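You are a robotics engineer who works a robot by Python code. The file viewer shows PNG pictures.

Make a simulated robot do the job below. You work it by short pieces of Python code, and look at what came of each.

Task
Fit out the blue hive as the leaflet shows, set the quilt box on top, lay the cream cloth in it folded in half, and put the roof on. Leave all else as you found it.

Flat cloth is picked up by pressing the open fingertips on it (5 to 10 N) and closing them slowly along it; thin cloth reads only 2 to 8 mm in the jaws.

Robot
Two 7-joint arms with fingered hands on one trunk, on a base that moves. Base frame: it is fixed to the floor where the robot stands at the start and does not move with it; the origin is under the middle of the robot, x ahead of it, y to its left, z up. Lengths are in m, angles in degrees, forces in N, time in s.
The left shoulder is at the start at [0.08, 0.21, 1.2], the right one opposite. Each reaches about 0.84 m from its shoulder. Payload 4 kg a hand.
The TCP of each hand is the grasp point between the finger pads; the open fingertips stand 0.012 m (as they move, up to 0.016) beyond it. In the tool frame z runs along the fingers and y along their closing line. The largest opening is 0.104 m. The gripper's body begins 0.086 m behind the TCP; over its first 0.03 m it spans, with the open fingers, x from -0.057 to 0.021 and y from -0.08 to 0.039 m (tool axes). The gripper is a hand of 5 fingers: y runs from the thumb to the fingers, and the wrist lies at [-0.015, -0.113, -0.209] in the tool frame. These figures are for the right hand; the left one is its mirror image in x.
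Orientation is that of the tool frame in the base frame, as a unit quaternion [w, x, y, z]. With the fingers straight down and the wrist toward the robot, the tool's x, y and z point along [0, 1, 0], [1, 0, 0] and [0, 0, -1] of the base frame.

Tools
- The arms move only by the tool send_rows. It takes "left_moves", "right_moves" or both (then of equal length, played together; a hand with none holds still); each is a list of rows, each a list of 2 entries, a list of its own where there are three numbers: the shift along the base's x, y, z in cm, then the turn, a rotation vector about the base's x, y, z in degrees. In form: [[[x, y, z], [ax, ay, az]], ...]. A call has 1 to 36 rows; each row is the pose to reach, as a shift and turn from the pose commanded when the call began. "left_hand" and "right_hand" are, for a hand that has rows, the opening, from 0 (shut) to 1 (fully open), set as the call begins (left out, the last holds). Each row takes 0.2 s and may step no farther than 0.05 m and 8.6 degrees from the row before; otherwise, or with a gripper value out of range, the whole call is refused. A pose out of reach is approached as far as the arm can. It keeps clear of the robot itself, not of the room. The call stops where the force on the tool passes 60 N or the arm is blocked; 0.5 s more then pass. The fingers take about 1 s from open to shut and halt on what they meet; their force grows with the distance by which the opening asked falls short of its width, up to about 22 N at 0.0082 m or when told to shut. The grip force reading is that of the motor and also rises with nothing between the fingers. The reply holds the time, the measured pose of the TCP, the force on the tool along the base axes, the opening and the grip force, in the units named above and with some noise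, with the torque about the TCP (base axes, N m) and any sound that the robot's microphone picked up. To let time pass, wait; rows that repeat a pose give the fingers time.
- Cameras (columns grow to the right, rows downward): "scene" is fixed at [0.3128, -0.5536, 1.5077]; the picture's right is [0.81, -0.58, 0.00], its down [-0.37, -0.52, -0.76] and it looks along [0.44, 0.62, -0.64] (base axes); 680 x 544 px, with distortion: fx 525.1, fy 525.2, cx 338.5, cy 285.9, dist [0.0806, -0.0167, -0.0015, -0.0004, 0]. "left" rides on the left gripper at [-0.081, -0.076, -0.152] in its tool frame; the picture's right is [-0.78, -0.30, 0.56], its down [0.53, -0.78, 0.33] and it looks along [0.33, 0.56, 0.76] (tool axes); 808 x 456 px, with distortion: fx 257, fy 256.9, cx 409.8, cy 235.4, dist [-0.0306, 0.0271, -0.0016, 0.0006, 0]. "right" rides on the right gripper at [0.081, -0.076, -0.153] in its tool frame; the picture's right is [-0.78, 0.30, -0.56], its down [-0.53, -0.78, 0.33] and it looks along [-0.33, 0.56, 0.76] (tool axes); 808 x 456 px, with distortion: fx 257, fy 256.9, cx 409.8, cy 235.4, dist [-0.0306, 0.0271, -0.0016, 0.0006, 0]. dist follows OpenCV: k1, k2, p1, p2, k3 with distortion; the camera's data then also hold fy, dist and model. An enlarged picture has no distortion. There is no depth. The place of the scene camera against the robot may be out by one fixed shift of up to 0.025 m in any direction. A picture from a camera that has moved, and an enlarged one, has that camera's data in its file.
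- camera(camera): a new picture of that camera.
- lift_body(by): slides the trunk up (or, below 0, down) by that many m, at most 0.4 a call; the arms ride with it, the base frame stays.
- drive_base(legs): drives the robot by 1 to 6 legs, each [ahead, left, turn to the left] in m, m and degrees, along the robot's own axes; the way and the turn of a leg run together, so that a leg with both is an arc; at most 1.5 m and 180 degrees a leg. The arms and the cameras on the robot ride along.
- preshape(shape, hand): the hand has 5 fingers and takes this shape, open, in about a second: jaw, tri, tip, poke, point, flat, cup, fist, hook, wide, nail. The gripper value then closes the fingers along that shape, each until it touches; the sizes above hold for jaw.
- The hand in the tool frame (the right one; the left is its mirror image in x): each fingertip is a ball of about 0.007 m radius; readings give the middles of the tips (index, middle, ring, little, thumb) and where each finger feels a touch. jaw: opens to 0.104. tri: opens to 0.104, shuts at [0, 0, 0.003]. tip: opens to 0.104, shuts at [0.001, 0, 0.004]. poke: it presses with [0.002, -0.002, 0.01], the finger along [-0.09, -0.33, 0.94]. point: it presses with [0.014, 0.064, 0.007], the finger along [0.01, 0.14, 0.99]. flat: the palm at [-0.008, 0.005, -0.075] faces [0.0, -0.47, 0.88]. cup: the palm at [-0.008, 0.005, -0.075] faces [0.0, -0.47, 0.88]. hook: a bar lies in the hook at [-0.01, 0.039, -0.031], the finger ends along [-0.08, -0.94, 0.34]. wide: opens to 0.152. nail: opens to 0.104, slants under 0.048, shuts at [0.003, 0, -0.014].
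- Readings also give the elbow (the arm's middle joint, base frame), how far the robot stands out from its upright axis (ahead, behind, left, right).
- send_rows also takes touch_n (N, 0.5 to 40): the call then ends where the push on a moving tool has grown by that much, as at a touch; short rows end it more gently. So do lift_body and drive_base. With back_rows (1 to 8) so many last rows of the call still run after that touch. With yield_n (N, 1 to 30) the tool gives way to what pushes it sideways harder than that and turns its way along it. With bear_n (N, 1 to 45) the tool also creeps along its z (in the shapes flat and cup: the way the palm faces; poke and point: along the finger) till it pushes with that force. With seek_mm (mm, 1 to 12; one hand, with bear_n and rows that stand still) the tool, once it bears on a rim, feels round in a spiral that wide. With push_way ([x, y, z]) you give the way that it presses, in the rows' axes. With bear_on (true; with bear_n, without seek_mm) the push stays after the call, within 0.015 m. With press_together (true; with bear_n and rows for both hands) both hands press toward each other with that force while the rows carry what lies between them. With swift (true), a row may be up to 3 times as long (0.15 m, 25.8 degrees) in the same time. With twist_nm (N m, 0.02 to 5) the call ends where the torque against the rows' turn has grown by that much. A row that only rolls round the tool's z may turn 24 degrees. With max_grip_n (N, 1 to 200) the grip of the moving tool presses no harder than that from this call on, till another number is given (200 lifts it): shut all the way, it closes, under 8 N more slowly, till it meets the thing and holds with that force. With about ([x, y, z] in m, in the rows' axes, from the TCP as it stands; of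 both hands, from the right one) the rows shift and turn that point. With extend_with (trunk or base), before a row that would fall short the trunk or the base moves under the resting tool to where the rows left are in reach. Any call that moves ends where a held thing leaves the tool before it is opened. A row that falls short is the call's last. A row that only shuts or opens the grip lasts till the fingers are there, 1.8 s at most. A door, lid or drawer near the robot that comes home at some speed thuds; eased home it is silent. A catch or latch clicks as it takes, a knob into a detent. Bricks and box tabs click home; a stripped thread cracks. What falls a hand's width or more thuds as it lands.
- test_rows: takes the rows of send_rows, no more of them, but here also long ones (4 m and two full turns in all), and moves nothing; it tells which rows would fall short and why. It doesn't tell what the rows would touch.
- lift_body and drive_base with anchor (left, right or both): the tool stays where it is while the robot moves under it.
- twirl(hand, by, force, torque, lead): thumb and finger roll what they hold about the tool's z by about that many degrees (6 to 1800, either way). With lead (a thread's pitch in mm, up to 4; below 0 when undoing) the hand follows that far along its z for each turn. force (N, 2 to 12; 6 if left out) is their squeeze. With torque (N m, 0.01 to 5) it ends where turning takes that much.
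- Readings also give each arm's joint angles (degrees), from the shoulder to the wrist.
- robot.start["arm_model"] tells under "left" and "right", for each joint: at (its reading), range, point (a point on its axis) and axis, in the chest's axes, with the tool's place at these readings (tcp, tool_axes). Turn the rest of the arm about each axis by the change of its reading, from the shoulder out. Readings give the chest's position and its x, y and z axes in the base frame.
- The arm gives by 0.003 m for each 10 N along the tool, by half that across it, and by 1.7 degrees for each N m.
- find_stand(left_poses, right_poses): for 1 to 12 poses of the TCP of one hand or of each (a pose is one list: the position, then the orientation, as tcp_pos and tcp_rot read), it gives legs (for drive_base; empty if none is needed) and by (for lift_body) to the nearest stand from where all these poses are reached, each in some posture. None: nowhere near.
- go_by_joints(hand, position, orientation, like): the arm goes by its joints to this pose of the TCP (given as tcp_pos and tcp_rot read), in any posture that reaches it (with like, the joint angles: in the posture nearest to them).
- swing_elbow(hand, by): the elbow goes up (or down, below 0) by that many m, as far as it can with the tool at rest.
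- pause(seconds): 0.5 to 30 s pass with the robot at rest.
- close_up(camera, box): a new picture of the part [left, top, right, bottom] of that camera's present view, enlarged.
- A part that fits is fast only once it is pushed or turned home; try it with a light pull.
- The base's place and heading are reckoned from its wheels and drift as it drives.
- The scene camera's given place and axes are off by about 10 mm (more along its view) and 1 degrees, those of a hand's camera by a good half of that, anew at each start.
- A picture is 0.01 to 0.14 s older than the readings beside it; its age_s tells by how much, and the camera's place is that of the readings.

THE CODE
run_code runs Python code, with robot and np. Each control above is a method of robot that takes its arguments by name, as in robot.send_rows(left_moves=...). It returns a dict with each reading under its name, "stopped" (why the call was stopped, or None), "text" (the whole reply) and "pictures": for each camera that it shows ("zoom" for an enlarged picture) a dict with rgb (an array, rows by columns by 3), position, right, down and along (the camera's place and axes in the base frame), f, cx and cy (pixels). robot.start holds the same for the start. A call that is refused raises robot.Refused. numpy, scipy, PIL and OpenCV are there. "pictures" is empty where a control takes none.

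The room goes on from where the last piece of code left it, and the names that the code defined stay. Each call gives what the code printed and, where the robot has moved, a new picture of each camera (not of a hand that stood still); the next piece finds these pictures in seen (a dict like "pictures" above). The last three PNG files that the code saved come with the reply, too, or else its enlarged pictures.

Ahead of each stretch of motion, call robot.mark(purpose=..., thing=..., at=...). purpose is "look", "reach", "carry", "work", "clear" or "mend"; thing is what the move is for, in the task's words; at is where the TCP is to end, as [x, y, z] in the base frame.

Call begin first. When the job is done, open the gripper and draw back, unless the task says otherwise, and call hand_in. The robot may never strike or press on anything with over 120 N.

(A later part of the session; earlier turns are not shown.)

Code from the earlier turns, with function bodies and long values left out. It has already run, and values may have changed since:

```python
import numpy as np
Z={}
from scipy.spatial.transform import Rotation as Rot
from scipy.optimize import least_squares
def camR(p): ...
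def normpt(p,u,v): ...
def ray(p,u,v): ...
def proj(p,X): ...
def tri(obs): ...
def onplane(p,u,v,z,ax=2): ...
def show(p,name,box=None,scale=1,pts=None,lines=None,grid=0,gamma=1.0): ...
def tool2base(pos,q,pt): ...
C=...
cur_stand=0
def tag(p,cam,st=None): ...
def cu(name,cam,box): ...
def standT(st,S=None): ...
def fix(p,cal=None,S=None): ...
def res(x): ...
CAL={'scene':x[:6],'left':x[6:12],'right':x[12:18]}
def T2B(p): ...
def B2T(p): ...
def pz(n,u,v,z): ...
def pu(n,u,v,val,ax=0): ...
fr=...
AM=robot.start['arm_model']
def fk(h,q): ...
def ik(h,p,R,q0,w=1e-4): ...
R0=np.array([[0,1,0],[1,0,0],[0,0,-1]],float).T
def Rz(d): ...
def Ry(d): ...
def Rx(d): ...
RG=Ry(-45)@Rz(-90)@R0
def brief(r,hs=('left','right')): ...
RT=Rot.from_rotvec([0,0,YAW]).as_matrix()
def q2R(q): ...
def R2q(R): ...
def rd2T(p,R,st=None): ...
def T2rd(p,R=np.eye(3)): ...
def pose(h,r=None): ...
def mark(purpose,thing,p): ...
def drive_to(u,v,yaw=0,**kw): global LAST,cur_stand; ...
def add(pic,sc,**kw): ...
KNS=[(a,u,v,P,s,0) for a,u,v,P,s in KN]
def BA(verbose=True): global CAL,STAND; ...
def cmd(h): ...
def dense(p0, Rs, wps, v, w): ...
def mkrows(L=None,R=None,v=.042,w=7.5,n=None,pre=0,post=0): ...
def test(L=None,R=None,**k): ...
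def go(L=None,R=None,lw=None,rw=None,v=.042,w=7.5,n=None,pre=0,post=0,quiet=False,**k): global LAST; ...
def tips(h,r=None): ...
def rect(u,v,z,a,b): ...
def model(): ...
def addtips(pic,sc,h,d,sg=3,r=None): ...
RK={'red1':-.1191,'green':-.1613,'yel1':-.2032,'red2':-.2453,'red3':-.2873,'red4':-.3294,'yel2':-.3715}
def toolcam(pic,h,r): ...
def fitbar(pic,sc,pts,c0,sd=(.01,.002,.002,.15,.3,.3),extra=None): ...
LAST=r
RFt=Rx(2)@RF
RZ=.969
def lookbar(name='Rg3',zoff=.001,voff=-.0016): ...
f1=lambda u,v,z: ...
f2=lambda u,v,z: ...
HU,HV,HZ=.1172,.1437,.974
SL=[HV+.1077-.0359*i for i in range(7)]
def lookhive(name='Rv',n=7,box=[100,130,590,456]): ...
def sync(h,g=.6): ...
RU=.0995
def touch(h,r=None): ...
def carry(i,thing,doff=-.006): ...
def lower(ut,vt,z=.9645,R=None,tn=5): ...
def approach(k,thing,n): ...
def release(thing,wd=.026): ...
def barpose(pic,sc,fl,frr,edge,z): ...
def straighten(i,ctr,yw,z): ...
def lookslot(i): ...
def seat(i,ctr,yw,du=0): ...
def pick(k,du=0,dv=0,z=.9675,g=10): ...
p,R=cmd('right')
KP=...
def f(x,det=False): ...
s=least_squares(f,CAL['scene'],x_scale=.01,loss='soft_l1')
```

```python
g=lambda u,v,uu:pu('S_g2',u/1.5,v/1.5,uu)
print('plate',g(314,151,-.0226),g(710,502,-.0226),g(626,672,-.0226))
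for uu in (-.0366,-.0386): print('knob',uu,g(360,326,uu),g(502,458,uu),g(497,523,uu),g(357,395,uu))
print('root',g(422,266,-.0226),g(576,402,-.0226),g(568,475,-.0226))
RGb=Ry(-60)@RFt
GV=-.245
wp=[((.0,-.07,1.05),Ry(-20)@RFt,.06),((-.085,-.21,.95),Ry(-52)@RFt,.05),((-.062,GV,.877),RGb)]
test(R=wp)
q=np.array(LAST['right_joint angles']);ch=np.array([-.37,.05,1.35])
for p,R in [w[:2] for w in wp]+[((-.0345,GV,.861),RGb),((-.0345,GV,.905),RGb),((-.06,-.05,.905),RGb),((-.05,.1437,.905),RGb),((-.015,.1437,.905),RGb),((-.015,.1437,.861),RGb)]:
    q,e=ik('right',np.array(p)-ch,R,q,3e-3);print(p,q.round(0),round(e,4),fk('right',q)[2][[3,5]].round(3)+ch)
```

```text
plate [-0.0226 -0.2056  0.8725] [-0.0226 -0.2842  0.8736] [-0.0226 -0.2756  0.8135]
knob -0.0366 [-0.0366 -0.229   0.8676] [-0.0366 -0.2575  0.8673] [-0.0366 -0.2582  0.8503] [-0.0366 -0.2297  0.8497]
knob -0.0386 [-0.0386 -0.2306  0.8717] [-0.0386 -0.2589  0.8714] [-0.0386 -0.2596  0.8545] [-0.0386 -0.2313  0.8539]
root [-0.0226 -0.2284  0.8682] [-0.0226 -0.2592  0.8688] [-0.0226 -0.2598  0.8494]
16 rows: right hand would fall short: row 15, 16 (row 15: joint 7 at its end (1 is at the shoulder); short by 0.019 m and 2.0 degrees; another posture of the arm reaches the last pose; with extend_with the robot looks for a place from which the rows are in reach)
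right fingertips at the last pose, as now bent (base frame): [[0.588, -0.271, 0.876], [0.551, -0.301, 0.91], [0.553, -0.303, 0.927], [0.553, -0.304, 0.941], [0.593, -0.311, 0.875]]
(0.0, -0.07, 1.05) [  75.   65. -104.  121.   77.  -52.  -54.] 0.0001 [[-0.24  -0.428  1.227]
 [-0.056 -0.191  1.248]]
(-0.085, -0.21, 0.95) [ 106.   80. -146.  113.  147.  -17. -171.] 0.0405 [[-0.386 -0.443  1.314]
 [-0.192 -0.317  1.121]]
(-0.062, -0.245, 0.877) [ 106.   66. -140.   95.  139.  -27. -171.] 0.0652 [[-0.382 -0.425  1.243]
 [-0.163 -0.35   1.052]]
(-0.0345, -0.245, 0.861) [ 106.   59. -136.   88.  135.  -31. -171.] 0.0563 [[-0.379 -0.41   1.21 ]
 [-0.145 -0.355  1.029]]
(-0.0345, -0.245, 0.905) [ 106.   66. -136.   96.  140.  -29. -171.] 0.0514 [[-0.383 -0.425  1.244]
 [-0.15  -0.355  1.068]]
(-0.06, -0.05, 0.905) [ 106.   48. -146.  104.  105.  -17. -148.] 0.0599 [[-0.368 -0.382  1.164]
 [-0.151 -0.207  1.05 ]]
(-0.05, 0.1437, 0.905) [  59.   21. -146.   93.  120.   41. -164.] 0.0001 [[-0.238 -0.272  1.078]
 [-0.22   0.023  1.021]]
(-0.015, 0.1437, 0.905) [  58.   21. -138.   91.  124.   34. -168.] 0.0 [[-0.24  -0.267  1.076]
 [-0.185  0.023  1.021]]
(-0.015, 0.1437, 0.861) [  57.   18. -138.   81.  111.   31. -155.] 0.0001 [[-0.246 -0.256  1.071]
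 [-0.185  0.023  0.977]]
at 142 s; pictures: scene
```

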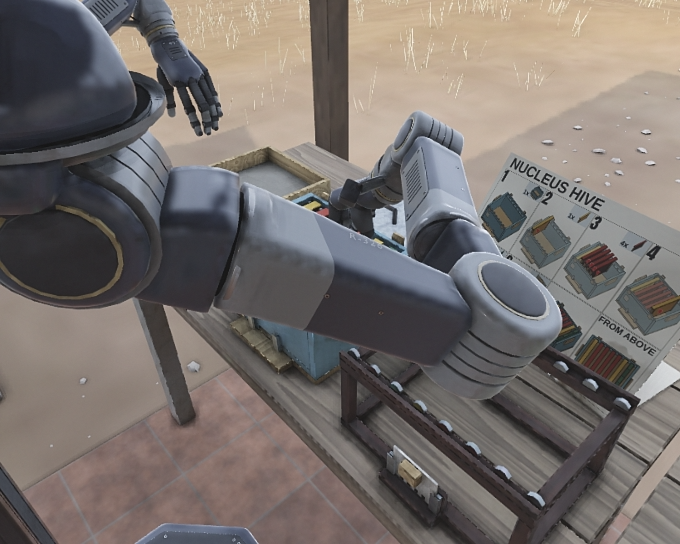

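```python
rng=np.random.default_rng(0)
def sols(h,p,R,ch,n=25):
    rg=np.array(AM[h]['range']);out=[]
    for i in range(n):
        q0=rng.uniform(rg[:,0]*.8,rg[:,1]*.8);q,e=ik(h,np.array(p)-ch,R,q0,1e-4)
        if e<1e-3: out.append((min((q-rg[:,0]).min(),(rg[:,1]-q).min()),q,fk(h,q)[2][3]+ch))
    out.sort(key=lambda a:-a[0]);return out
for nm,R in [('back60',RGb),('back45',Ry(-45)@RFt),('shake45',RG)]:
    for p in [(-.0345,GV,.87),(-.015,.1437,.88)]:
        print(nm,p)
        for m,q,el in sols('right',p,R,ch,16)[:6]: print('   ',round(m),q.round(0),el.round(2))
```

```text
back60 (-0.0345, -0.245, 0.87)
    36 [-27. -30.  53.  81. -80.  69.   1.] [-0.44 -0.22  1.1 ]
    31 [ -4. -18.  49.  81. -98.  84.   1.] [-0.4  -0.15  1.07]
    24 [  16.  -13.   38.   81. -107.   91.   -1.] [-0.37 -0.12  1.06]
    23 [  19.  -12.   37.   81. -107.   92.   -1.] [-0.36 -0.12  1.06]
    21 [-48. -45.  46.  81. -52.  51.  -9.] [-0.45 -0.32  1.15]
    17 [-54. -49.  43.  81. -41.  47. -14.] [-0.44 -0.34  1.17]
back60 (-0.015, 0.1437, 0.88)
    52 [-27. -14. -24.  85. -58. -10. -14.] [-0.37 -0.21  1.06]
    48 [  1. -18. -41.  85.  -8.  -5. -74.] [-0.4  -0.17  1.07]
    47 [  1. -19. -41.  85.  -8.  -5. -75.] [-0.4  -0.17  1.07]
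    34 [-73. -12.  10.  85. -66. -19.   5.] [-0.32 -0.24  1.06]
    25 [  46.  -41.  -46.   85. -116.   29.   -3.] [-0.45 -0.02  1.14]
    16 [   9.  -21.  -45.   85. -148.    5.   61.] [-0.41 -0.15  1.08]
back45 (-0.0345, -0.245, 0.87)
    18 [  35.   -8.   20.   88. -123.   97.   16.] [-0.34 -0.12  1.06]
    16 [ -48.  -41.   55.   88.  101.  -56. -156.] [-0.44 -0.3   1.13]
    1 [ 100.   68. -146.   88.   -9.   30.  -15.] [-0.35 -0.44  1.25]
    1 [ 106.   64. -141.   88.  -27.   32.   -2.] [-0.38 -0.42  1.23]
    1 [-76. -65.  37.  88. -22.  31.  -6.] [-0.37 -0.43  1.24]
    1 [ 106.   64. -141.   88.  -27.   32.   -2.] [-0.38 -0.42  1.23]
back45 (-0.015, 0.1437, 0.88)
    56 [-41.  -9.  -9.  91.  -4. -25. -55.] [-0.34 -0.21  1.06]
    51 [-56.  -9.   3.  91.  -7. -25. -49.] [-0.33 -0.22  1.06]
    45 [ 23. -21. -53.  91.  16. -27. -98.] [-0.41 -0.13  1.07]
    12 [  49.  -39.  -54.   91. -152.   36.   44.] [-0.43 -0.02  1.12]
    11 [  47.  -37.  -55.   91. -153.   35.   47.] [-0.43 -0.03  1.12]
    9 [  41.  -32.  -56.   91. -155.   32.   57.] [-0.43 -0.06  1.1 ]
shake45 (-0.0345, -0.245, 0.87)
    33 [ -6. -33.  -4.  99. 114.  50. -27.] [-0.47 -0.18  1.11]
    32 [ 14. -34. -11.  99. 108.  40. -33.] [-0.47 -0.12  1.11]
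    30 [-58. -36.  15.  99. 131.  75. -10.] [-0.4  -0.32  1.12]
    26 [ 46. -40. -19.  99. -81. -21. 138.] [-0.44 -0.02  1.13]
    26 [ 48. -40. -20.  99.  99.  19. -43.] [-0.44 -0.01  1.13]
    22 [  4. -34.  -7.  99. -69. -45. 150.] [-0.47 -0.15  1.11]
shake45 (-0.015, 0.1437, 0.88)
    17 [ -52.   61. -121.   42.   65.  -98. -145.] [-0.11  0.04  1.22]
    14 [ -55.   65. -133.   42. -101.   94.   36.] [-0.12  0.06  1.24]
    14 [ 80. -52. -82.  42.  55.  77.  -1.] [-0.36  0.07  1.17]
    11 [ -48.   55. -105.   42.   46. -104. -149.] [-0.11  0.01  1.18]
    8 [ 82. -58. -67.  42.  38.  73.   3.] [-0.35  0.09  1.2 ]
    6 [-101.   48.   86.   42.   68.   81.   -3.] [-0.35  0.05  1.15]
at 142 s; pictures: none, as the robot has not moved
```

```python
def ikc(h,p,R,q0):
    rg=np.array(AM[h]['range']);mid=rg.mean(1);hw=(rg[:,1]-rg[:,0])/2
    def f(q):
        P,RR,_=fk(h,q)
        return np.r_[P-p,.2*Rot.from_matrix(RR@R.T).as_rotvec(),6e-3*np.radians(q-q0),2.5e-3*((q-mid)/hw)**3]
    s=least_squares(f,np.clip(q0,rg[:,0]+2,rg[:,1]-2),bounds=(rg[:,0]+1,rg[:,1]-1),xtol=1e-4,ftol=1e-5)
    return s.x,np.linalg.norm(s.fun[:6])
def track(h,q,start,wps,ch,ch0=None,n=4,verb=True):
    p0,R0_=start;rg=np.array(AM[h]['range']);out=[]
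    for j,(p,R) in enumerate(wps):
        rv=Rot.from_matrix(R@R0_.T).as_rotvec();mx=0;mg=999
        for t in np.linspace(0,1,n+1)[1:]:
            c=ch if (ch0 is None or j) else ch0+(ch-ch0)*t
            q,e=ikc(h,np.array(p0)+(np.array(p)-p0)*t-c,Rot.from_rotvec(rv*t).as_matrix()@R0_,q);mx=max(mx,e);mg=min(mg,(q-rg[:,0]).min(),(rg[:,1]-q).min())
        p0,R0_=np.array(p),R;out.append((mx,mg))
        if verb: print('   ',p,q.round(0),'err',round(mx,4),'mg',round(mg),'elbow',(fk(h,q)[2][3]+ch).round(2))
    return q
q0=np.array(LAST['right_joint angles'])
for c2,phi in [((-.37,.05,1.15),60),((-.37,.05,1.2),50),((-.52,.05,1.35),55),((-.55,.05,1.25),60)]:
    print(c2,phi);R=Ry(-phi)@RFt
    track('right',q0,cmd('right'),[((.0,-.07,1.05),Ry(-20)@RFt),((-.085,-.21,.95),R),((-.0345,GV,.861),R),((-.06,-.05,.905),R),((-.015,.1437,.905),R),((-.015,.1437,.861),R)],np.array(c2),ch)
```

```text
(-0.37, 0.05, 1.15) 60
    (0.0, -0.07, 1.05) [ 62.  83. -60. 122. 105. -76. -36.] err 0.0001 mg 25 elbow [-0.17 -0.43  1.1 ]
    (-0.085, -0.21, 0.95) [ 106.   14.  -45.  134.   92. -114. -108.] err 0.0454 mg 1 elbow [-0.32 -0.21  0.86]
    (-0.0345, -0.245, 0.861) [  41.   -7.   24.  116.   75. -113. -147.] err 0.0459 mg 1 elbow [-0.33 -0.12  0.86]
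    (-0.06, -0.05, 0.905) [  30.  -47.   -9.  144.   57.  -73. -144.] err 0.0003 mg 3 elbow [-0.5  -0.05  0.96]
    (-0.015, 0.1437, 0.905) [  43.  -52.  -70.  124.   -1.  -45. -122.] err 0.0003 mg 4 elbow [-0.48 -0.01  0.97]
    (-0.015, 0.1437, 0.861) [  34.  -41.  -64.  118.    3.  -37. -113.] err 0.0 mg 18 elbow [-0.47 -0.06  0.93]
(-0.37, 0.05, 1.2) 50
    (0.0, -0.07, 1.05) [ 65.  76. -70. 125.  97. -72. -40.] err 0.0001 mg 22 elbow [-0.19 -0.43  1.12]
    (-0.085, -0.21, 0.95) [ 106.   16.  -56.  128.   81. -114. -107.] err 0.0547 mg 1 elbow [-0.33 -0.22  0.91]
    (-0.0345, -0.245, 0.861) [  49.   -6.   12.  111.   65. -112. -147.] err 0.0525 mg 1 elbow [-0.32 -0.12  0.9 ]
    (-0.06, -0.05, 0.905) [  34.  -42.  -13.  138.   48.  -78. -136.] err 0.0002 mg 9 elbow [-0.47 -0.04  0.99]
    (-0.015, 0.1437, 0.905) [  46.  -45.  -70.  119.   -1.  -51. -111.] err 0.0002 mg 10 elbow [-0.46 -0.02  0.99]
    (-0.015, 0.1437, 0.861) [  38.  -36.  -64.  113.    4.  -44. -105.] err 0.0 mg 24 elbow [-0.45 -0.06  0.96]
(-0.52, 0.05, 1.35) 55
    (0.0, -0.07, 1.05) [ 51.  63. -84.  89.  88. -59. -68.] err 0.0 mg 52 elbow [-0.29 -0.38  1.22]
    (-0.085, -0.21, 0.95) [ 106.   51. -121.   95.  117.  -34. -153.] err 0.001 mg 1 elbow [-0.53 -0.39  1.17]
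    (-0.0345, -0.245, 0.861) [  92.   36. -102.   65.  118.  -47. -169.] err 0.0002 mg 3 elbow [-0.47 -0.34  1.11]
    (-0.06, -0.05, 0.905) [  92.   32. -127.   92.   79.  -16. -123.] err 0.001 mg 9 elbow [-0.47 -0.33  1.1 ]
    (-0.015, 0.1437, 0.905) [  94.  -16. -112.   75.   33.  -28. -122.] err 0.0005 mg 13 elbow [-0.46 -0.08  1.06]
    (-0.015, 0.1437, 0.861) [  96.  -19. -108.   65.   47.  -25. -141.] err 0.0002 mg 11 elbow [-0.45 -0.07  1.07]
(-0.55, 0.05, 1.25) 60
    (0.0, -0.07, 1.05) [ 44.  75. -74.  84.  96. -67. -63.] err 0.0 mg 48 elbow [-0.28 -0.37  1.17]
    (-0.085, -0.21, 0.95) [ 106.   47. -104.  105.  101.  -44. -133.] err 0.0007 mg 1 elbow [-0.55 -0.37  1.05]
    (-0.0345, -0.245, 0.861) [  93.   38.  -93.   79.  107.  -49. -154.] err 0.0001 mg 3 elbow [-0.5  -0.34  1.01]
    (-0.06, -0.05, 0.905) [  93.   27. -114.  105.   60.  -31. -108.] err 0.0004 mg 11 elbow [-0.5  -0.3   0.99]
    (-0.015, 0.1437, 0.905) [  96.  -26. -109.   86.   22.  -41. -122.] err 0.0005 mg 11 elbow [-0.48 -0.03  0.98]
    (-0.015, 0.1437, 0.861) [  95.  -25. -104.   79.   30.  -35. -132.] err 0.0001 mg 12 elbow [-0.48 -0.03  0.98]
at 142 s; pictures: none, as the robot has not moved
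```

```python
def HS(phi,yaw=-90,roll=0): return Rz(yaw+90)@Ry(-phi)@Rx(roll)@Rz(-90)@R0   # phi from the vertical
R=HS(42)
print(R.round(2))
W=[((.04,-.10,1.06),Rz(30)@R0),((-.02,-.2,1.03),Rz(-30)@Ry(-15)@R0),((-.075,GV,.95),HS(35,-80)),((-.055,GV,.885),R),((-.0345,GV,.861),R),((-.0345,GV,.905),R),((-.05,GV,.91),R)]
q=track('right',q0,cmd('right'),W,ch)
for c2 in [(-.37,.44,1.35),(-.3,.44,1.35),(-.27,.43,1.4),(-.24,.43,1.4)]:
    print(c2);c2=np.array(c2)
    track('right',q,(np.array([-.05,GV,.91])-ch+c2,R),[((-.015,.1437,.905),R),((-.015,.1437,.861),R)],c2)
```

```text
[[ 0.74  0.    0.67]
 [ 0.   -1.    0.  ]
 [ 0.67  0.   -0.74]]
    (0.04, -0.1, 1.06) [ 70.  56. -94. 122.  46. -69.  20.] err 0.0002 mg 25 elbow [-0.22 -0.4   1.19]
    (-0.02, -0.2, 1.03) [  95.   46. -138.  134.  -23.  -91.   83.] err 0.0003 mg 9 elbow [-0.32 -0.38  1.15]
    (-0.075, -0.245, 0.95) [  85.   58. -146.  125.   -8.  -96.  163.] err 0.0388 mg 1 elbow [-0.28 -0.42  1.21]
    (-0.055, -0.245, 0.885) [  85.   42. -146.  105.  -18.  -97.  171.] err 0.0429 mg 1 elbow [-0.28 -0.37  1.14]
    (-0.0345, -0.245, 0.861) [  87.   39. -146.   98.  -23.  -90.  171.] err 0.0405 mg 1 elbow [-0.29 -0.36  1.13]
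    (-0.0345, -0.245, 0.905) [  86.   44. -146.  108.  -21.  -96.  171.] err 0.0317 mg 1 elbow [-0.29 -0.38  1.15]
    (-0.05, -0.245, 0.91) [  85.   45. -146.  111.  -18.  -99.  171.] err 0.0356 mg 1 elbow [-0.28 -0.38  1.15]
(-0.37, 0.44, 1.35)
    (-0.015, 0.1437, 0.905) [  87.   43. -146.  106.  -24.  -92.  171.] err 0.0303 mg 1 elbow [-0.29  0.01  1.14]
    (-0.015, 0.1437, 0.861) [  89.   38. -146.   97.  -26.  -86.  171.] err 0.0205 mg 1 elbow [-0.3   0.03  1.13]
(-0.3, 0.44, 1.35)
    (-0.015, 0.1437, 0.905) [  84.   45. -146.  112.  -13. -103.  171.] err 0.0582 mg 1 elbow [-0.21  0.01  1.15]
    (-0.015, 0.1437, 0.861) [  84.   40. -146.  102.  -15.  -98.  171.] err 0.0652 mg 1 elbow [-0.21  0.03  1.13]
(-0.27, 0.43, 1.4)
    (-0.015, 0.1437, 0.905) [  81.   37. -146.  102.  -12. -104.  171.] err 0.0837 mg 1 elbow [-0.17  0.03  1.17]
    (-0.015, 0.1437, 0.861) [  82.   32. -146.   90.  -15.  -97.  171.] err 0.0878 mg 1 elbow [-0.18  0.05  1.16]
(-0.24, 0.43, 1.4)
    (-0.015, 0.1437, 0.905) [  80.   37. -146.  103.   -8. -108.  171.] err 0.1024 mg 1 elbow [-0.14  0.03  1.17]
    (-0.015, 0.1437, 0.861) [  80.   32. -146.   91.  -11. -101.  171.] err 0.1065 mg 1 elbow [-0.14  0.05  1.15]
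at 142 s; pictures: none, as the robot has not moved
```

```python
HP=np.array([[0,.02,.012],[0,-.02,.012],[-.058,.03,-.04],[.024,.04,-.06],[-.058,-.06,-.1],[.1,-.076,-.153],[-.015,-.113,-.209]])
def jpath(h,qa,qb,ch,n=8):
    for t in np.linspace(0,1,n+1):
        q=qa+(qb-qa)*t;P,R,J=fk(h,q);H=P+ch+HP@R.T
        print('    ',(P+ch).round(3),'z',R[:,2].round(2),'y',R[:,1].round(2),'low',H[H[:,2].argmin()].round(2),'elbow',(J[3]+ch).round(2))
for nm,R,like in [('back',RGb,[-27,-30,53,81,-80,69,1]),('back2',RGb,[-27,-30,53,81,100,-69,-170]),('shake',HS(45),[-6,-33,-4,99,114,50,-27])]:
    for p in [(-.075,GV,.90)]:
        q,e=ik('right',np.array(p)-ch,R,np.array(like,float),1e-3);print(nm,p,q.round(0),e);jpath('right',q0,q,ch)
```

```text
back (-0.075, -0.245, 0.9) [-20. -38.  49.  90. -77.  71.   1.] 2.2454014112564395e-06
     [0.101 0.027 1.039] z [ 0.    0.04 -1.  ] y [-0.01  1.    0.04] low [0.1  0.01 1.03] elbow [-0.07 -0.33  1.23]
     [0.185 0.098 1.092] z [ 0.33  0.28 -0.9 ] y [0.19 0.92 0.35] low [0.19 0.08 1.07] elbow [-0.09 -0.28  1.17]
     [0.255 0.094 1.146] z [ 0.62  0.35 -0.7 ] y [0.34 0.69 0.64] low [0.26 0.08 1.12] elbow [-0.12 -0.24  1.11]
     [0.292 0.027 1.161] z [ 0.83  0.21 -0.52] y [0.39 0.45 0.8 ] low [0.29 0.02 1.14] elbow [-0.18 -0.2   1.08]
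     [ 0.281 -0.062  1.138] z [ 0.93 -0.02 -0.38] y [0.36 0.35 0.86] low [0.1  0.01 1.1 ] elbow [-0.24 -0.17  1.06]
     [ 0.23  -0.133  1.096] z [ 0.95 -0.22 -0.24] y [0.32 0.45 0.83] low [ 0.07 -0.05  1.02] elbow [-0.31 -0.16  1.05]
     [ 0.153 -0.171  1.044] z [ 0.96 -0.24 -0.15] y [0.28 0.69 0.67] low [-0.01 -0.12  0.94] elbow [-0.37 -0.16  1.06]
     [ 0.056 -0.194  0.974] z [ 0.97 -0.11 -0.21] y [0.18 0.92 0.36] low [-0.12 -0.21  0.89] elbow [-0.43 -0.18  1.09]
     [-0.075 -0.245  0.9  ] z [ 0.87  0.03 -0.5 ] y [-0.03  1.    0.02] low [-0.26 -0.33  0.89] elbow [-0.48 -0.21  1.12]
back2 (-0.075, -0.245, 0.9) [  -9.  -30.   50.   92.   90.  -80. -171.] 0.01375946602745737
     [0.101 0.027 1.039] z [ 0.    0.04 -1.  ] y [-0.01  1.    0.04] low [0.1  0.01 1.03] elbow [-0.07 -0.33  1.23]
     [0.097 0.097 1.09 ] z [ 0.11  0.35 -0.93] y [-0.2   0.93  0.32] low [0.1  0.08 1.07] elbow [-0.09 -0.29  1.17]
     [0.101 0.125 1.13 ] z [ 0.22  0.59 -0.78] y [-0.31  0.8   0.52] low [0.11 0.12 1.11] elbow [-0.12 -0.25  1.12]
     [0.112 0.118 1.143] z [ 0.35  0.72 -0.6 ] y [-0.35  0.7   0.63] low [0.12 0.11 1.12] elbow [-0.17 -0.21  1.08]
     [0.119 0.083 1.121] z [ 0.5   0.72 -0.47] y [-0.33  0.67  0.67] low [-0.01 -0.06  1.09] elbow [-0.22 -0.18  1.06]
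     [0.111 0.026 1.069] z [ 0.65  0.63 -0.42] y [-0.27  0.72  0.65] low [-0.04 -0.09  1.02] elbow [-0.28 -0.16  1.05]
     [ 0.077 -0.048  1.   ] z [ 0.77  0.45 -0.45] y [-0.17  0.82  0.54] low [-0.09 -0.15  0.96] elbow [-0.34 -0.15  1.05]
     [ 0.013 -0.139  0.938] z [ 0.82  0.24 -0.51] y [-0.07  0.94  0.34] low [-0.16 -0.22  0.91] elbow [-0.4  -0.16  1.07]
     [-0.072 -0.245  0.905] z [ 0.83  0.03 -0.55] y [-0.02  1.    0.03] low [-0.06 -0.26  0.9 ] elbow [-0.45 -0.17  1.1 ]
shake (-0.075, -0.245, 0.9) [ -6. -43.  -5. 108. 112.  51. -26.] 1.2265617619317722e-06
     [0.101 0.027 1.039] z [ 0.    0.04 -1.  ] y [-0.01  1.    0.04] low [0.1  0.01 1.03] elbow [-0.07 -0.33  1.23]
     [0.088 0.143 1.093] z [-0.01  0.47 -0.88] y [0.13 0.87 0.47] low [0.09 0.13 1.07] elbow [-0.09 -0.29  1.17]
     [0.092 0.198 1.159] z [ 0.02  0.78 -0.62] y [0.36 0.57 0.73] low [0.08 0.2  1.14] elbow [-0.13 -0.25  1.11]
     [0.116 0.196 1.199] z [ 0.14  0.93 -0.34] y [0.62 0.19 0.77] low [0.11 0.07 1.15] elbow [-0.19 -0.21  1.08]
     [0.145 0.15  1.189] z [ 0.35  0.93 -0.15] y [ 0.79 -0.2   0.58] low [0.09 0.05 1.12] elbow [-0.25 -0.18  1.05]
     [0.155 0.075 1.127] z [ 0.58  0.8  -0.12] y [ 0.8  -0.53  0.29] low [0.06 0.01 1.07] elbow [-0.32 -0.17  1.05]
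     [ 0.124 -0.019  1.034] z [ 0.76  0.59 -0.26] y [ 0.62 -0.78  0.02] low [ 0.1  -0.08  0.99] elbow [-0.39 -0.16  1.07]
     [ 0.043 -0.127  0.946] z [ 0.81  0.32 -0.5 ] y [ 0.32 -0.94 -0.09] low [-0.01 -0.17  0.91] elbow [-0.46 -0.17  1.1 ]
     [-0.075 -0.245  0.9  ] z [ 0.71 -0.   -0.71] y [-0. -1.  0.] low [-0.14 -0.28  0.89] elbow [-0.51 -0.19  1.14]
at 142 s; pictures: none, as the robot has not moved
```

```python
def rawrows(h,poses):
    p0,Rs=cmd(h);M=standT(cur_stand)[0].T@RT
    return [[(100*M@(np.array(p)-p0)).round(3).tolist(),np.degrees(M@Rot.from_matrix(R@Rs.T).as_rotvec()).round(3).tolist()] for p,R in poses]
def tst(h,poses,nm=''):
    r=robot.test_rows(**{h+'_moves':rawrows(h,poses)});print(nm,r['text'].split('\n')[0])
for phi in (42,50):
    R=HS(phi)
    tst('right',[((.04,-.10,1.06),Rz(30)@R0),((-.02,-.2,1.03),Rz(-30)@Ry(-15)@R0),((-.075,GV,.95),HS(35,-80)),((-.055,GV,.885),R),((-.0345,GV,.861),R),((-.0345,GV,.905),R)],'shake yaw %d'%phi)
for nm,R,like in [('back',RGb,[-27,-30,53,81,-80,69,1]),('shake',HS(45),[-6,-33,-4,99,114,50,-27])]:
    q,e=ik('right',np.array((-.075,GV,.97))-ch,R,np.array(like,float),1e-3)
    P=[(lambda a:(a[0]+ch,a[1]))(fk('right',q0+(q-q0)*t)) for t in np.linspace(0,1,9)[1:]]
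    tst('right',P+[((-.06,GV,.885),R),((-.0345,GV,.861),R),((-.0345,GV,.905),R)],nm+' joints')
for phi in (40,45,50,70):
    R=Ry(-phi)@RFt
    tst('right',[((.0,-.07,1.05),Ry(-20)@RFt),((-.075,-.21,.95),R),((-.055,GV,.885),R),((-.0345,GV,.861),R),((-.0345,GV,.905),R),((-.055,GV,.905),R),((-.055,-.05,.905),R),((-.05,.1437,.905),R),((-.015,.1437,.905),R),((-.015,.1437,.861),R)],'back %d'%phi)
```

```text
shake yaw 42 every row is in reach
shake yaw 50 every row is in reach
back joints every row is in reach
shake joints every row is in reach
back 40 every row is in reach
back 45 every row is in reach
back 50 every row is in reach
back 70 right hand would fall short: row 2, 3, 4, 5, 6, 7, 8, 9, 10 (row 2: joint 7 at its end (1 is at the shoulder); short by 0.022 m and 6.0 degrees; another posture of the arm reaches the last pose; with extend_with the robot looks for a place from which the rows are in reach)
at 142 s; pictures: scene
```

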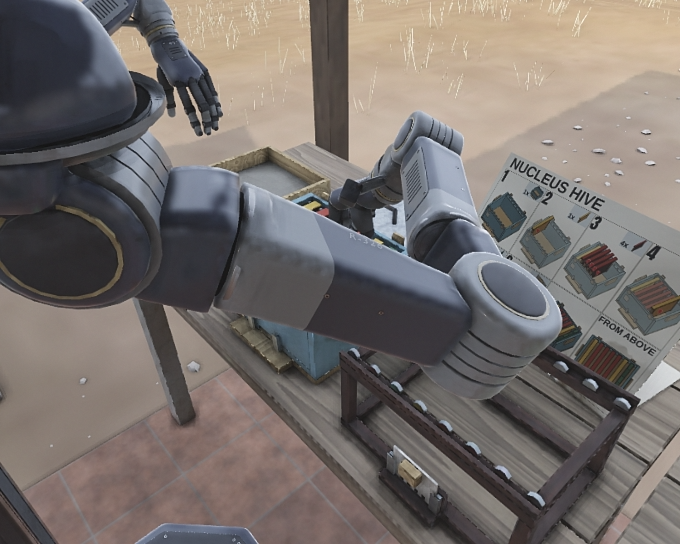

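```python
RGb=Ry(-48)@RFt
GV=-.2442
wp=[((.0,-.07,1.05),Ry(-20)@RFt,.06),((-.078,-.21,.95),RGb,.05),((-.056,GV,.881),RGb)]
kw,_=mkrows(R=wp);t=robot.test_rows(**kw)['text'];print(t)
if 'every row is in reach' in t:
    mark('reach','entrance gate',[-.0345,GV,.861])
    r=go(R=wp,rw=.044);sync('right',.6)
    print(tips('right')[[0,4]],r['right_elbow'])
    def gate(u,v,zb):
        pl=T2B([[u,v-.04,zb],[u,v+.04,zb],[u,v+.04,zb+.06],[u,v-.04,zb+.06],[u,v-.04,zb]])
        kn=[T2B([[uu,v-.015,zb+.036],[uu,v+.015,zb+.036],[uu,v+.015,zb+.056],[uu,v-.015,zb+.056],[uu,v-.015,zb+.036]]) for uu in (u,u-.014)]
        return [pl]+kn
    cu('Rk','right',[270,170,520,400]);show(fix(Z['Rk']),'a',scale=1.5,lines=gate(-.0226,GV,.813),gamma=.7)
    cu('Sv','scene',[215,185,420,330]);show(fix(Z['Sv']),'b',scale=1.5)
```

```text
every row is in reach
right fingertips at the last pose, as now bent (base frame): [[0.594, -0.269, 0.879], [0.564, -0.299, 0.921], [0.57, -0.301, 0.937], [0.573, -0.301, 0.951], [0.598, -0.31, 0.879]]
t 148.3 stopped None
  right T [-0.0573 -0.2443  0.8815] F [1.2 0.1 0.6] Tq [0.02 0.02 0.  ] w 0.0411 g 0.1 q [2.2, -18.2, 45.9, 91.6, 71.2, -90.1, -163.2]
  > right joints allow a turn about the tool's z of: [80.0, -210.0]
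[[-0.0549 -0.2161  0.8791]
 [-0.055  -0.2743  0.8785]] [0.2474, -0.2197, 1.0678]
at 148 s; pictures: scene, right, a.png, b.png
```

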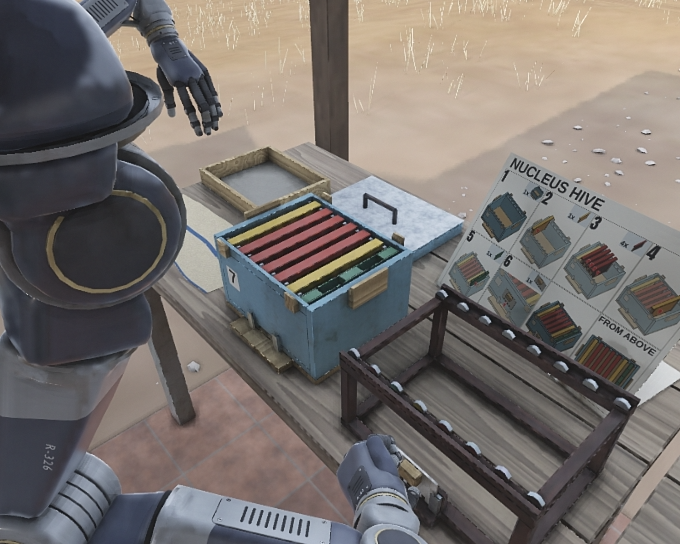

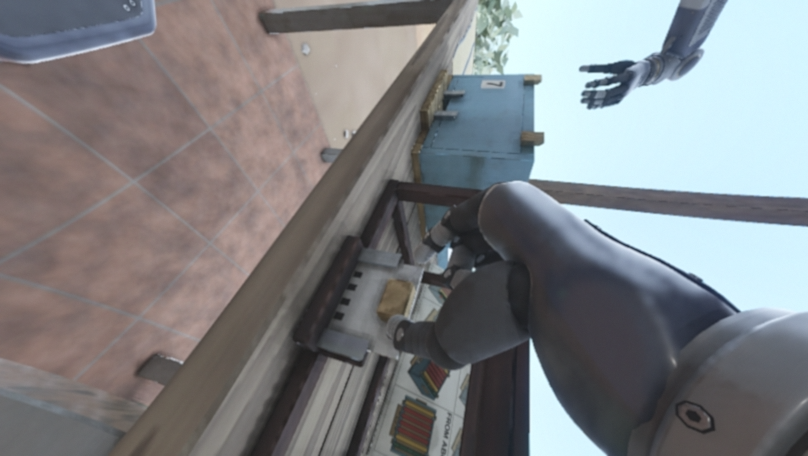

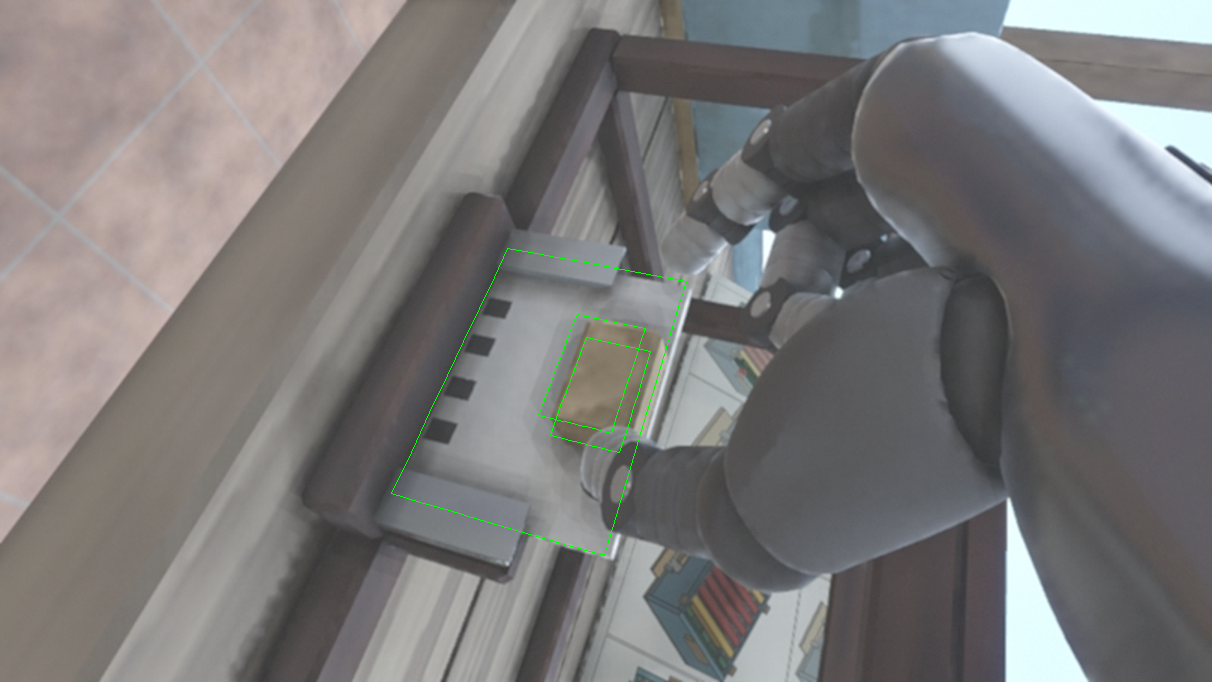

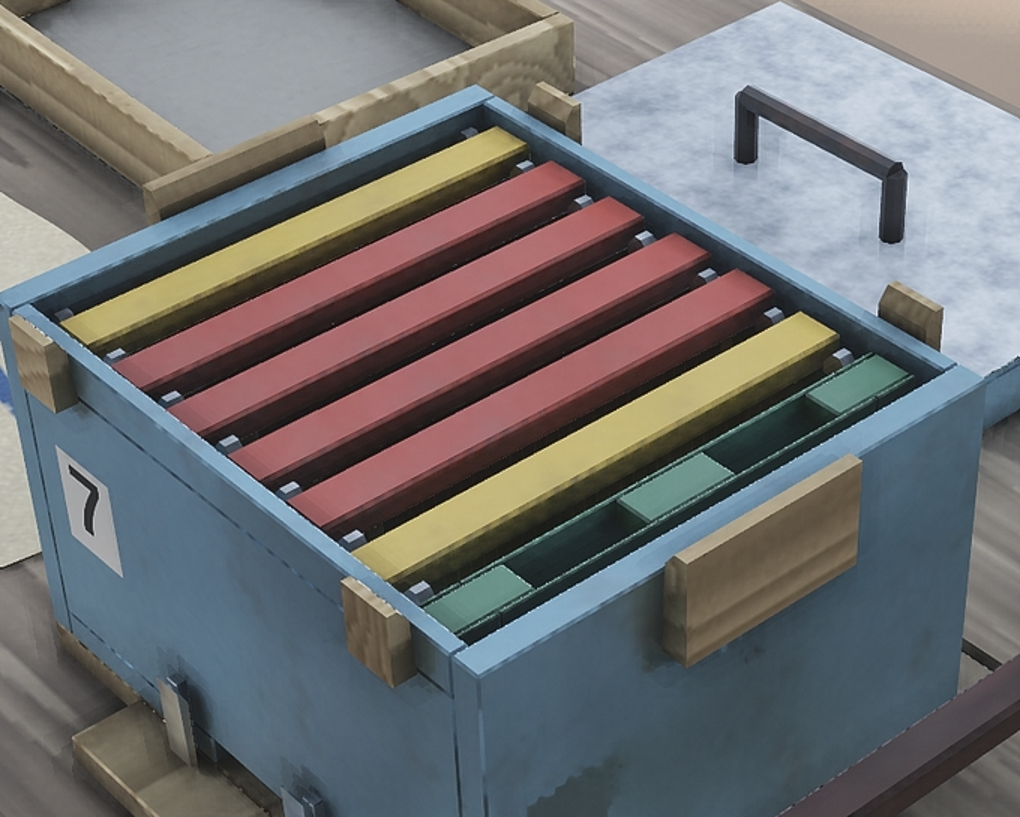

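```python
def tr(*o):
    X,e=tri([(fix(Z[a]),(u+.5)/s-.5,(v+.5)/s-.5) for a,s,u,v in o]);return B2T(X),e.round(4)
print('plate tr',*tr(('S_g2',1.5,710,502),('Rk',1.5,610,558)))
print('knob bl',*tr(('S_g2',1.5,357,395),('Rk',1.5,590,320)))
print('knob br',*tr(('S_g2',1.5,497,523),('Rk',1.5,555,420)))
print('knob tl',*tr(('S_g2',1.5,360,324),('Rk',1.5,651,332)))
print('lip',*tr(('S_g2',1.5,255,215),('Rk',1.5,627,247)),*tr(('S_g2',1.5,721,641),('Rk',1.5,511,568)))
print('notch',*tr(('S_g2',1.5,567,582),('Rk',1.5,457,423)))
cu('S_c','scene',[150,170,270,310]);cu('S_q2','scene',[190,135,345,235])
show(Z['S_c'],'a',scale=1.5);show(Z['S_q2'],'b',scale=1.5)
```

```text
plate tr [-0.0231 -0.2844  0.8746] [0. 0.]
knob bl [-0.0386 -0.2312  0.8539] [0.0001 0.0001]
knob br [-0.0386 -0.2598  0.8544] [0.0002 0.0002]
knob tl [-0.038  -0.2303  0.8712] [0.0003 0.0003]
lip [-0.0277 -0.199   0.8531] [0.0001 0.0001] [-0.0275 -0.2932  0.8531] [0.0001 0.0001]
notch [-0.0223 -0.2623  0.8218] [0.0001 0.0001]
at 148 s; pictures: a.png, b.png
```

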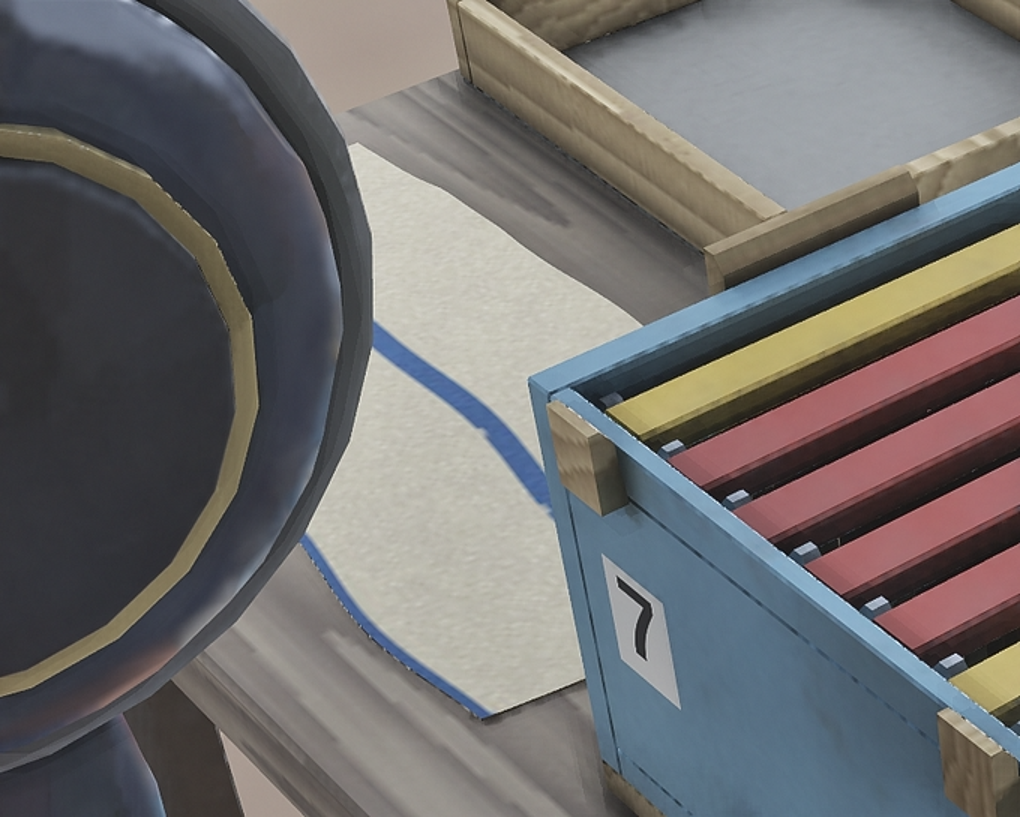

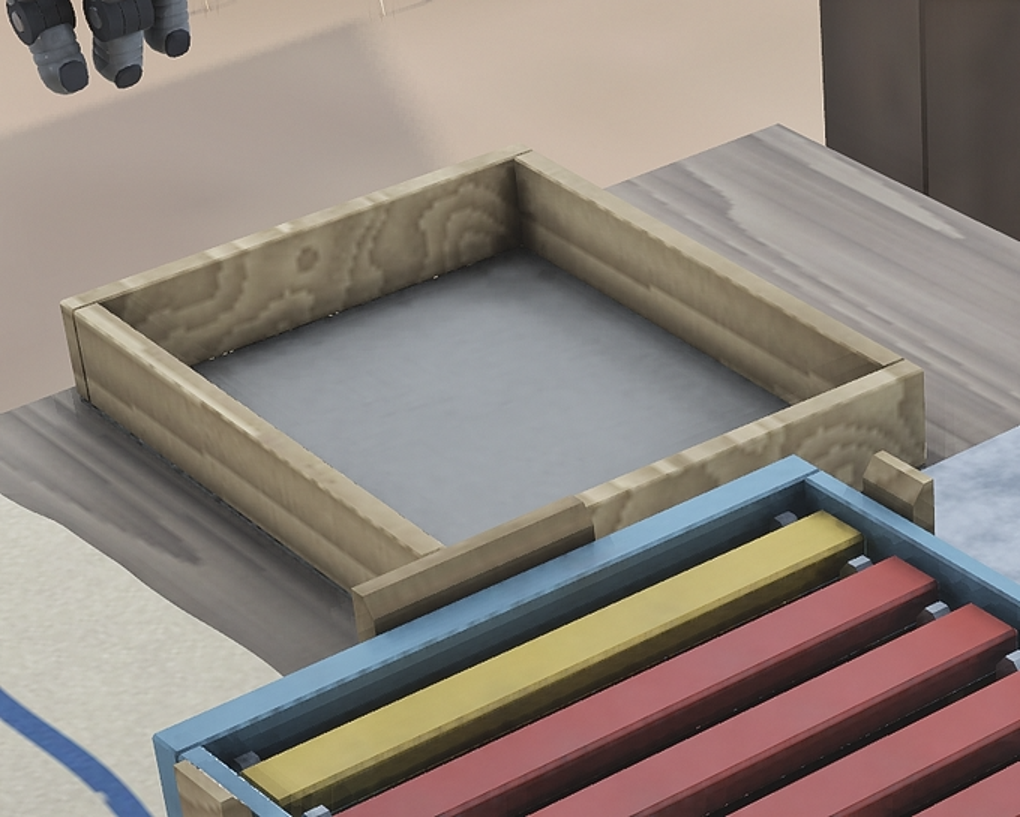

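```python
GT=np.array([-.0341,-.2446,.8648])
tst('right',[(GT,RGb),(GT+[0,0,.047],RGb),(GT+[-.022,0.02,.05],RGb),((-.056,-.05,.915),RGb),((-.05,.1437,.915),RGb),((-.011,.1437,.912),RGb),((-.011,.1437,.864),RGb)])
r=go(R=[(GT,RGb)],v=.01,touch_n=4)
print(tips('right')[[0,4]])
if np.linalg.norm(pose('right')[0]-GT)<.003:
    r=go(R=[(cmd('right')[0],None)],n=1,rw=0,max_grip_n=14)
    print(np.array(r['right_fingertips'])[[0,4]],tips('right')[[0,4]])
cu('Rk2','right',[270,170,520,400]);show(fix(Z['Rk2']),'a',scale=1.5,lines=gate(-.0226,-.2453,.8146),gamma=.7)
```

```text
every row is in reach
t 149.8 stopped None
  right T [-0.0342 -0.2446  0.8648] F [ 0.2 -0.   0.1] Tq [0. 0. 0.] w 0.0411 g 0.1 q [0.5, -13.7, 46.7, 86.6, 68.2, -88.9, -164.9]
  > right joints allow a turn about the tool's z of: [90.0, -210.0]
[[-0.032  -0.2164  0.8622]
 [-0.0318 -0.2746  0.862 ]]
t 151.3 stopped None
  right T [-0.0339 -0.2449  0.8647] F [ 0.2 -1.2 -0.2] Tq [-0.03  0.05  0.04] w 0.0257 g 13.9 q [0.5, -13.7, 46.7, 86.6, 68.2, -88.9, -164.9]
  > right_touch: [[0.0003, 0.0148, 0.0044], -, -, -, [-0.0006, -0.018, 0.0032]]
  > right joints allow a turn about the tool's z of: [90.0, -210.0]
[[ 0.0007  0.0189  0.0037]
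 [-0.0001 -0.0234  0.0029]] [[-0.0321 -0.2259  0.8621]
 [-0.0311 -0.2682  0.8624]]
at 151 s; pictures: scene, right, a.png
```

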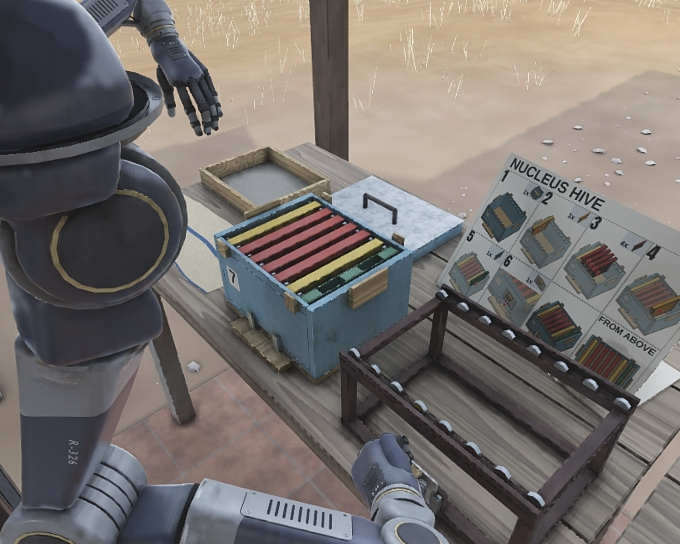

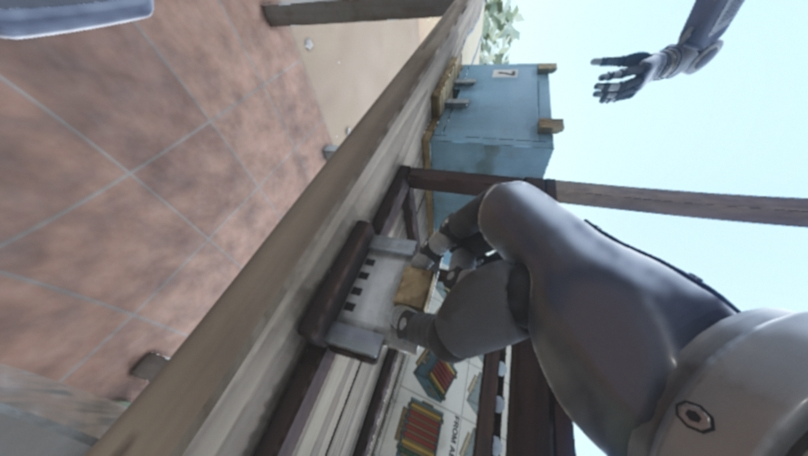

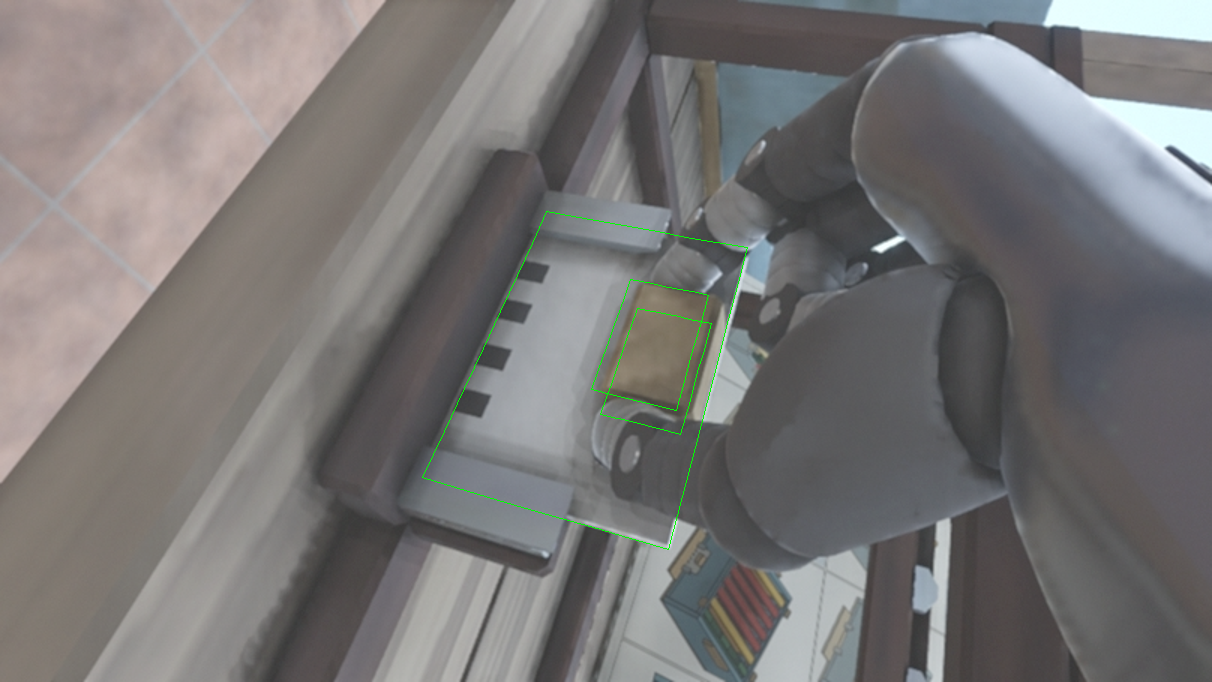

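```python
G0=pose('right')[0].copy();p=cmd('right')[0]
mark('carry','entrance gate',[-.0135,.1447,.864])
wp=[(p+[0,0,.052],RGb,.006,.014),((-.052,-.225,.92),RGb,.015,.025),((-.052,.12,.92),RGb,.03),((-.021,.1447,.913),RGb,0,.02)]
kw,_=mkrows(R=wp,v=.036);t=robot.test_rows(**kw)['text'];print(t)
if 'every row is in reach' in t:
    r=go(R=wp,v=.036);sync('right',.6)
    def lookgate(nm):
        p=pose('right')[0];cu(nm,'right',[270,170,520,400])
        show(fix(Z[nm]),'a',scale=1.5,lines=gate(p[0]+.0115,p[1]-.001,p[2]-.050)[:1],gamma=.7)
        cu('S'+nm,'scene',[225,280,305,375]);show(fix(Z['S'+nm]),'b',scale=1.5,lines=gate(p[0]+.0115,p[1]-.001,p[2]-.050)[:1],gamma=.8)
    lookgate('Rk3')
```

```text
every row is in reach
right fingertips at the last pose, as now bent (base frame): [[0.593, 0.12, 0.911], [0.559, 0.092, 0.954], [0.565, 0.089, 0.972], [0.568, 0.088, 0.984], [0.597, 0.078, 0.91]]
t 155.2 stopped None
  right T [-0.0213  0.144   0.9126] F [-0.4 -0.6  0. ] Tq [ 0.04 -0.    0.02] w 0.0258 g 13.9 q [31.3, -32.0, -53.8, 98.3, 18.9, -30.7, -114.5]
  > right_touch: [[-0.0003, 0.0146, 0.0032], -, -, -, [0.0005, -0.0172, 0.003]]
  > right joints allow a turn about the tool's z of: [120.0, -150.0]
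at 155 s; pictures: scene, right, a.png, b.png
```

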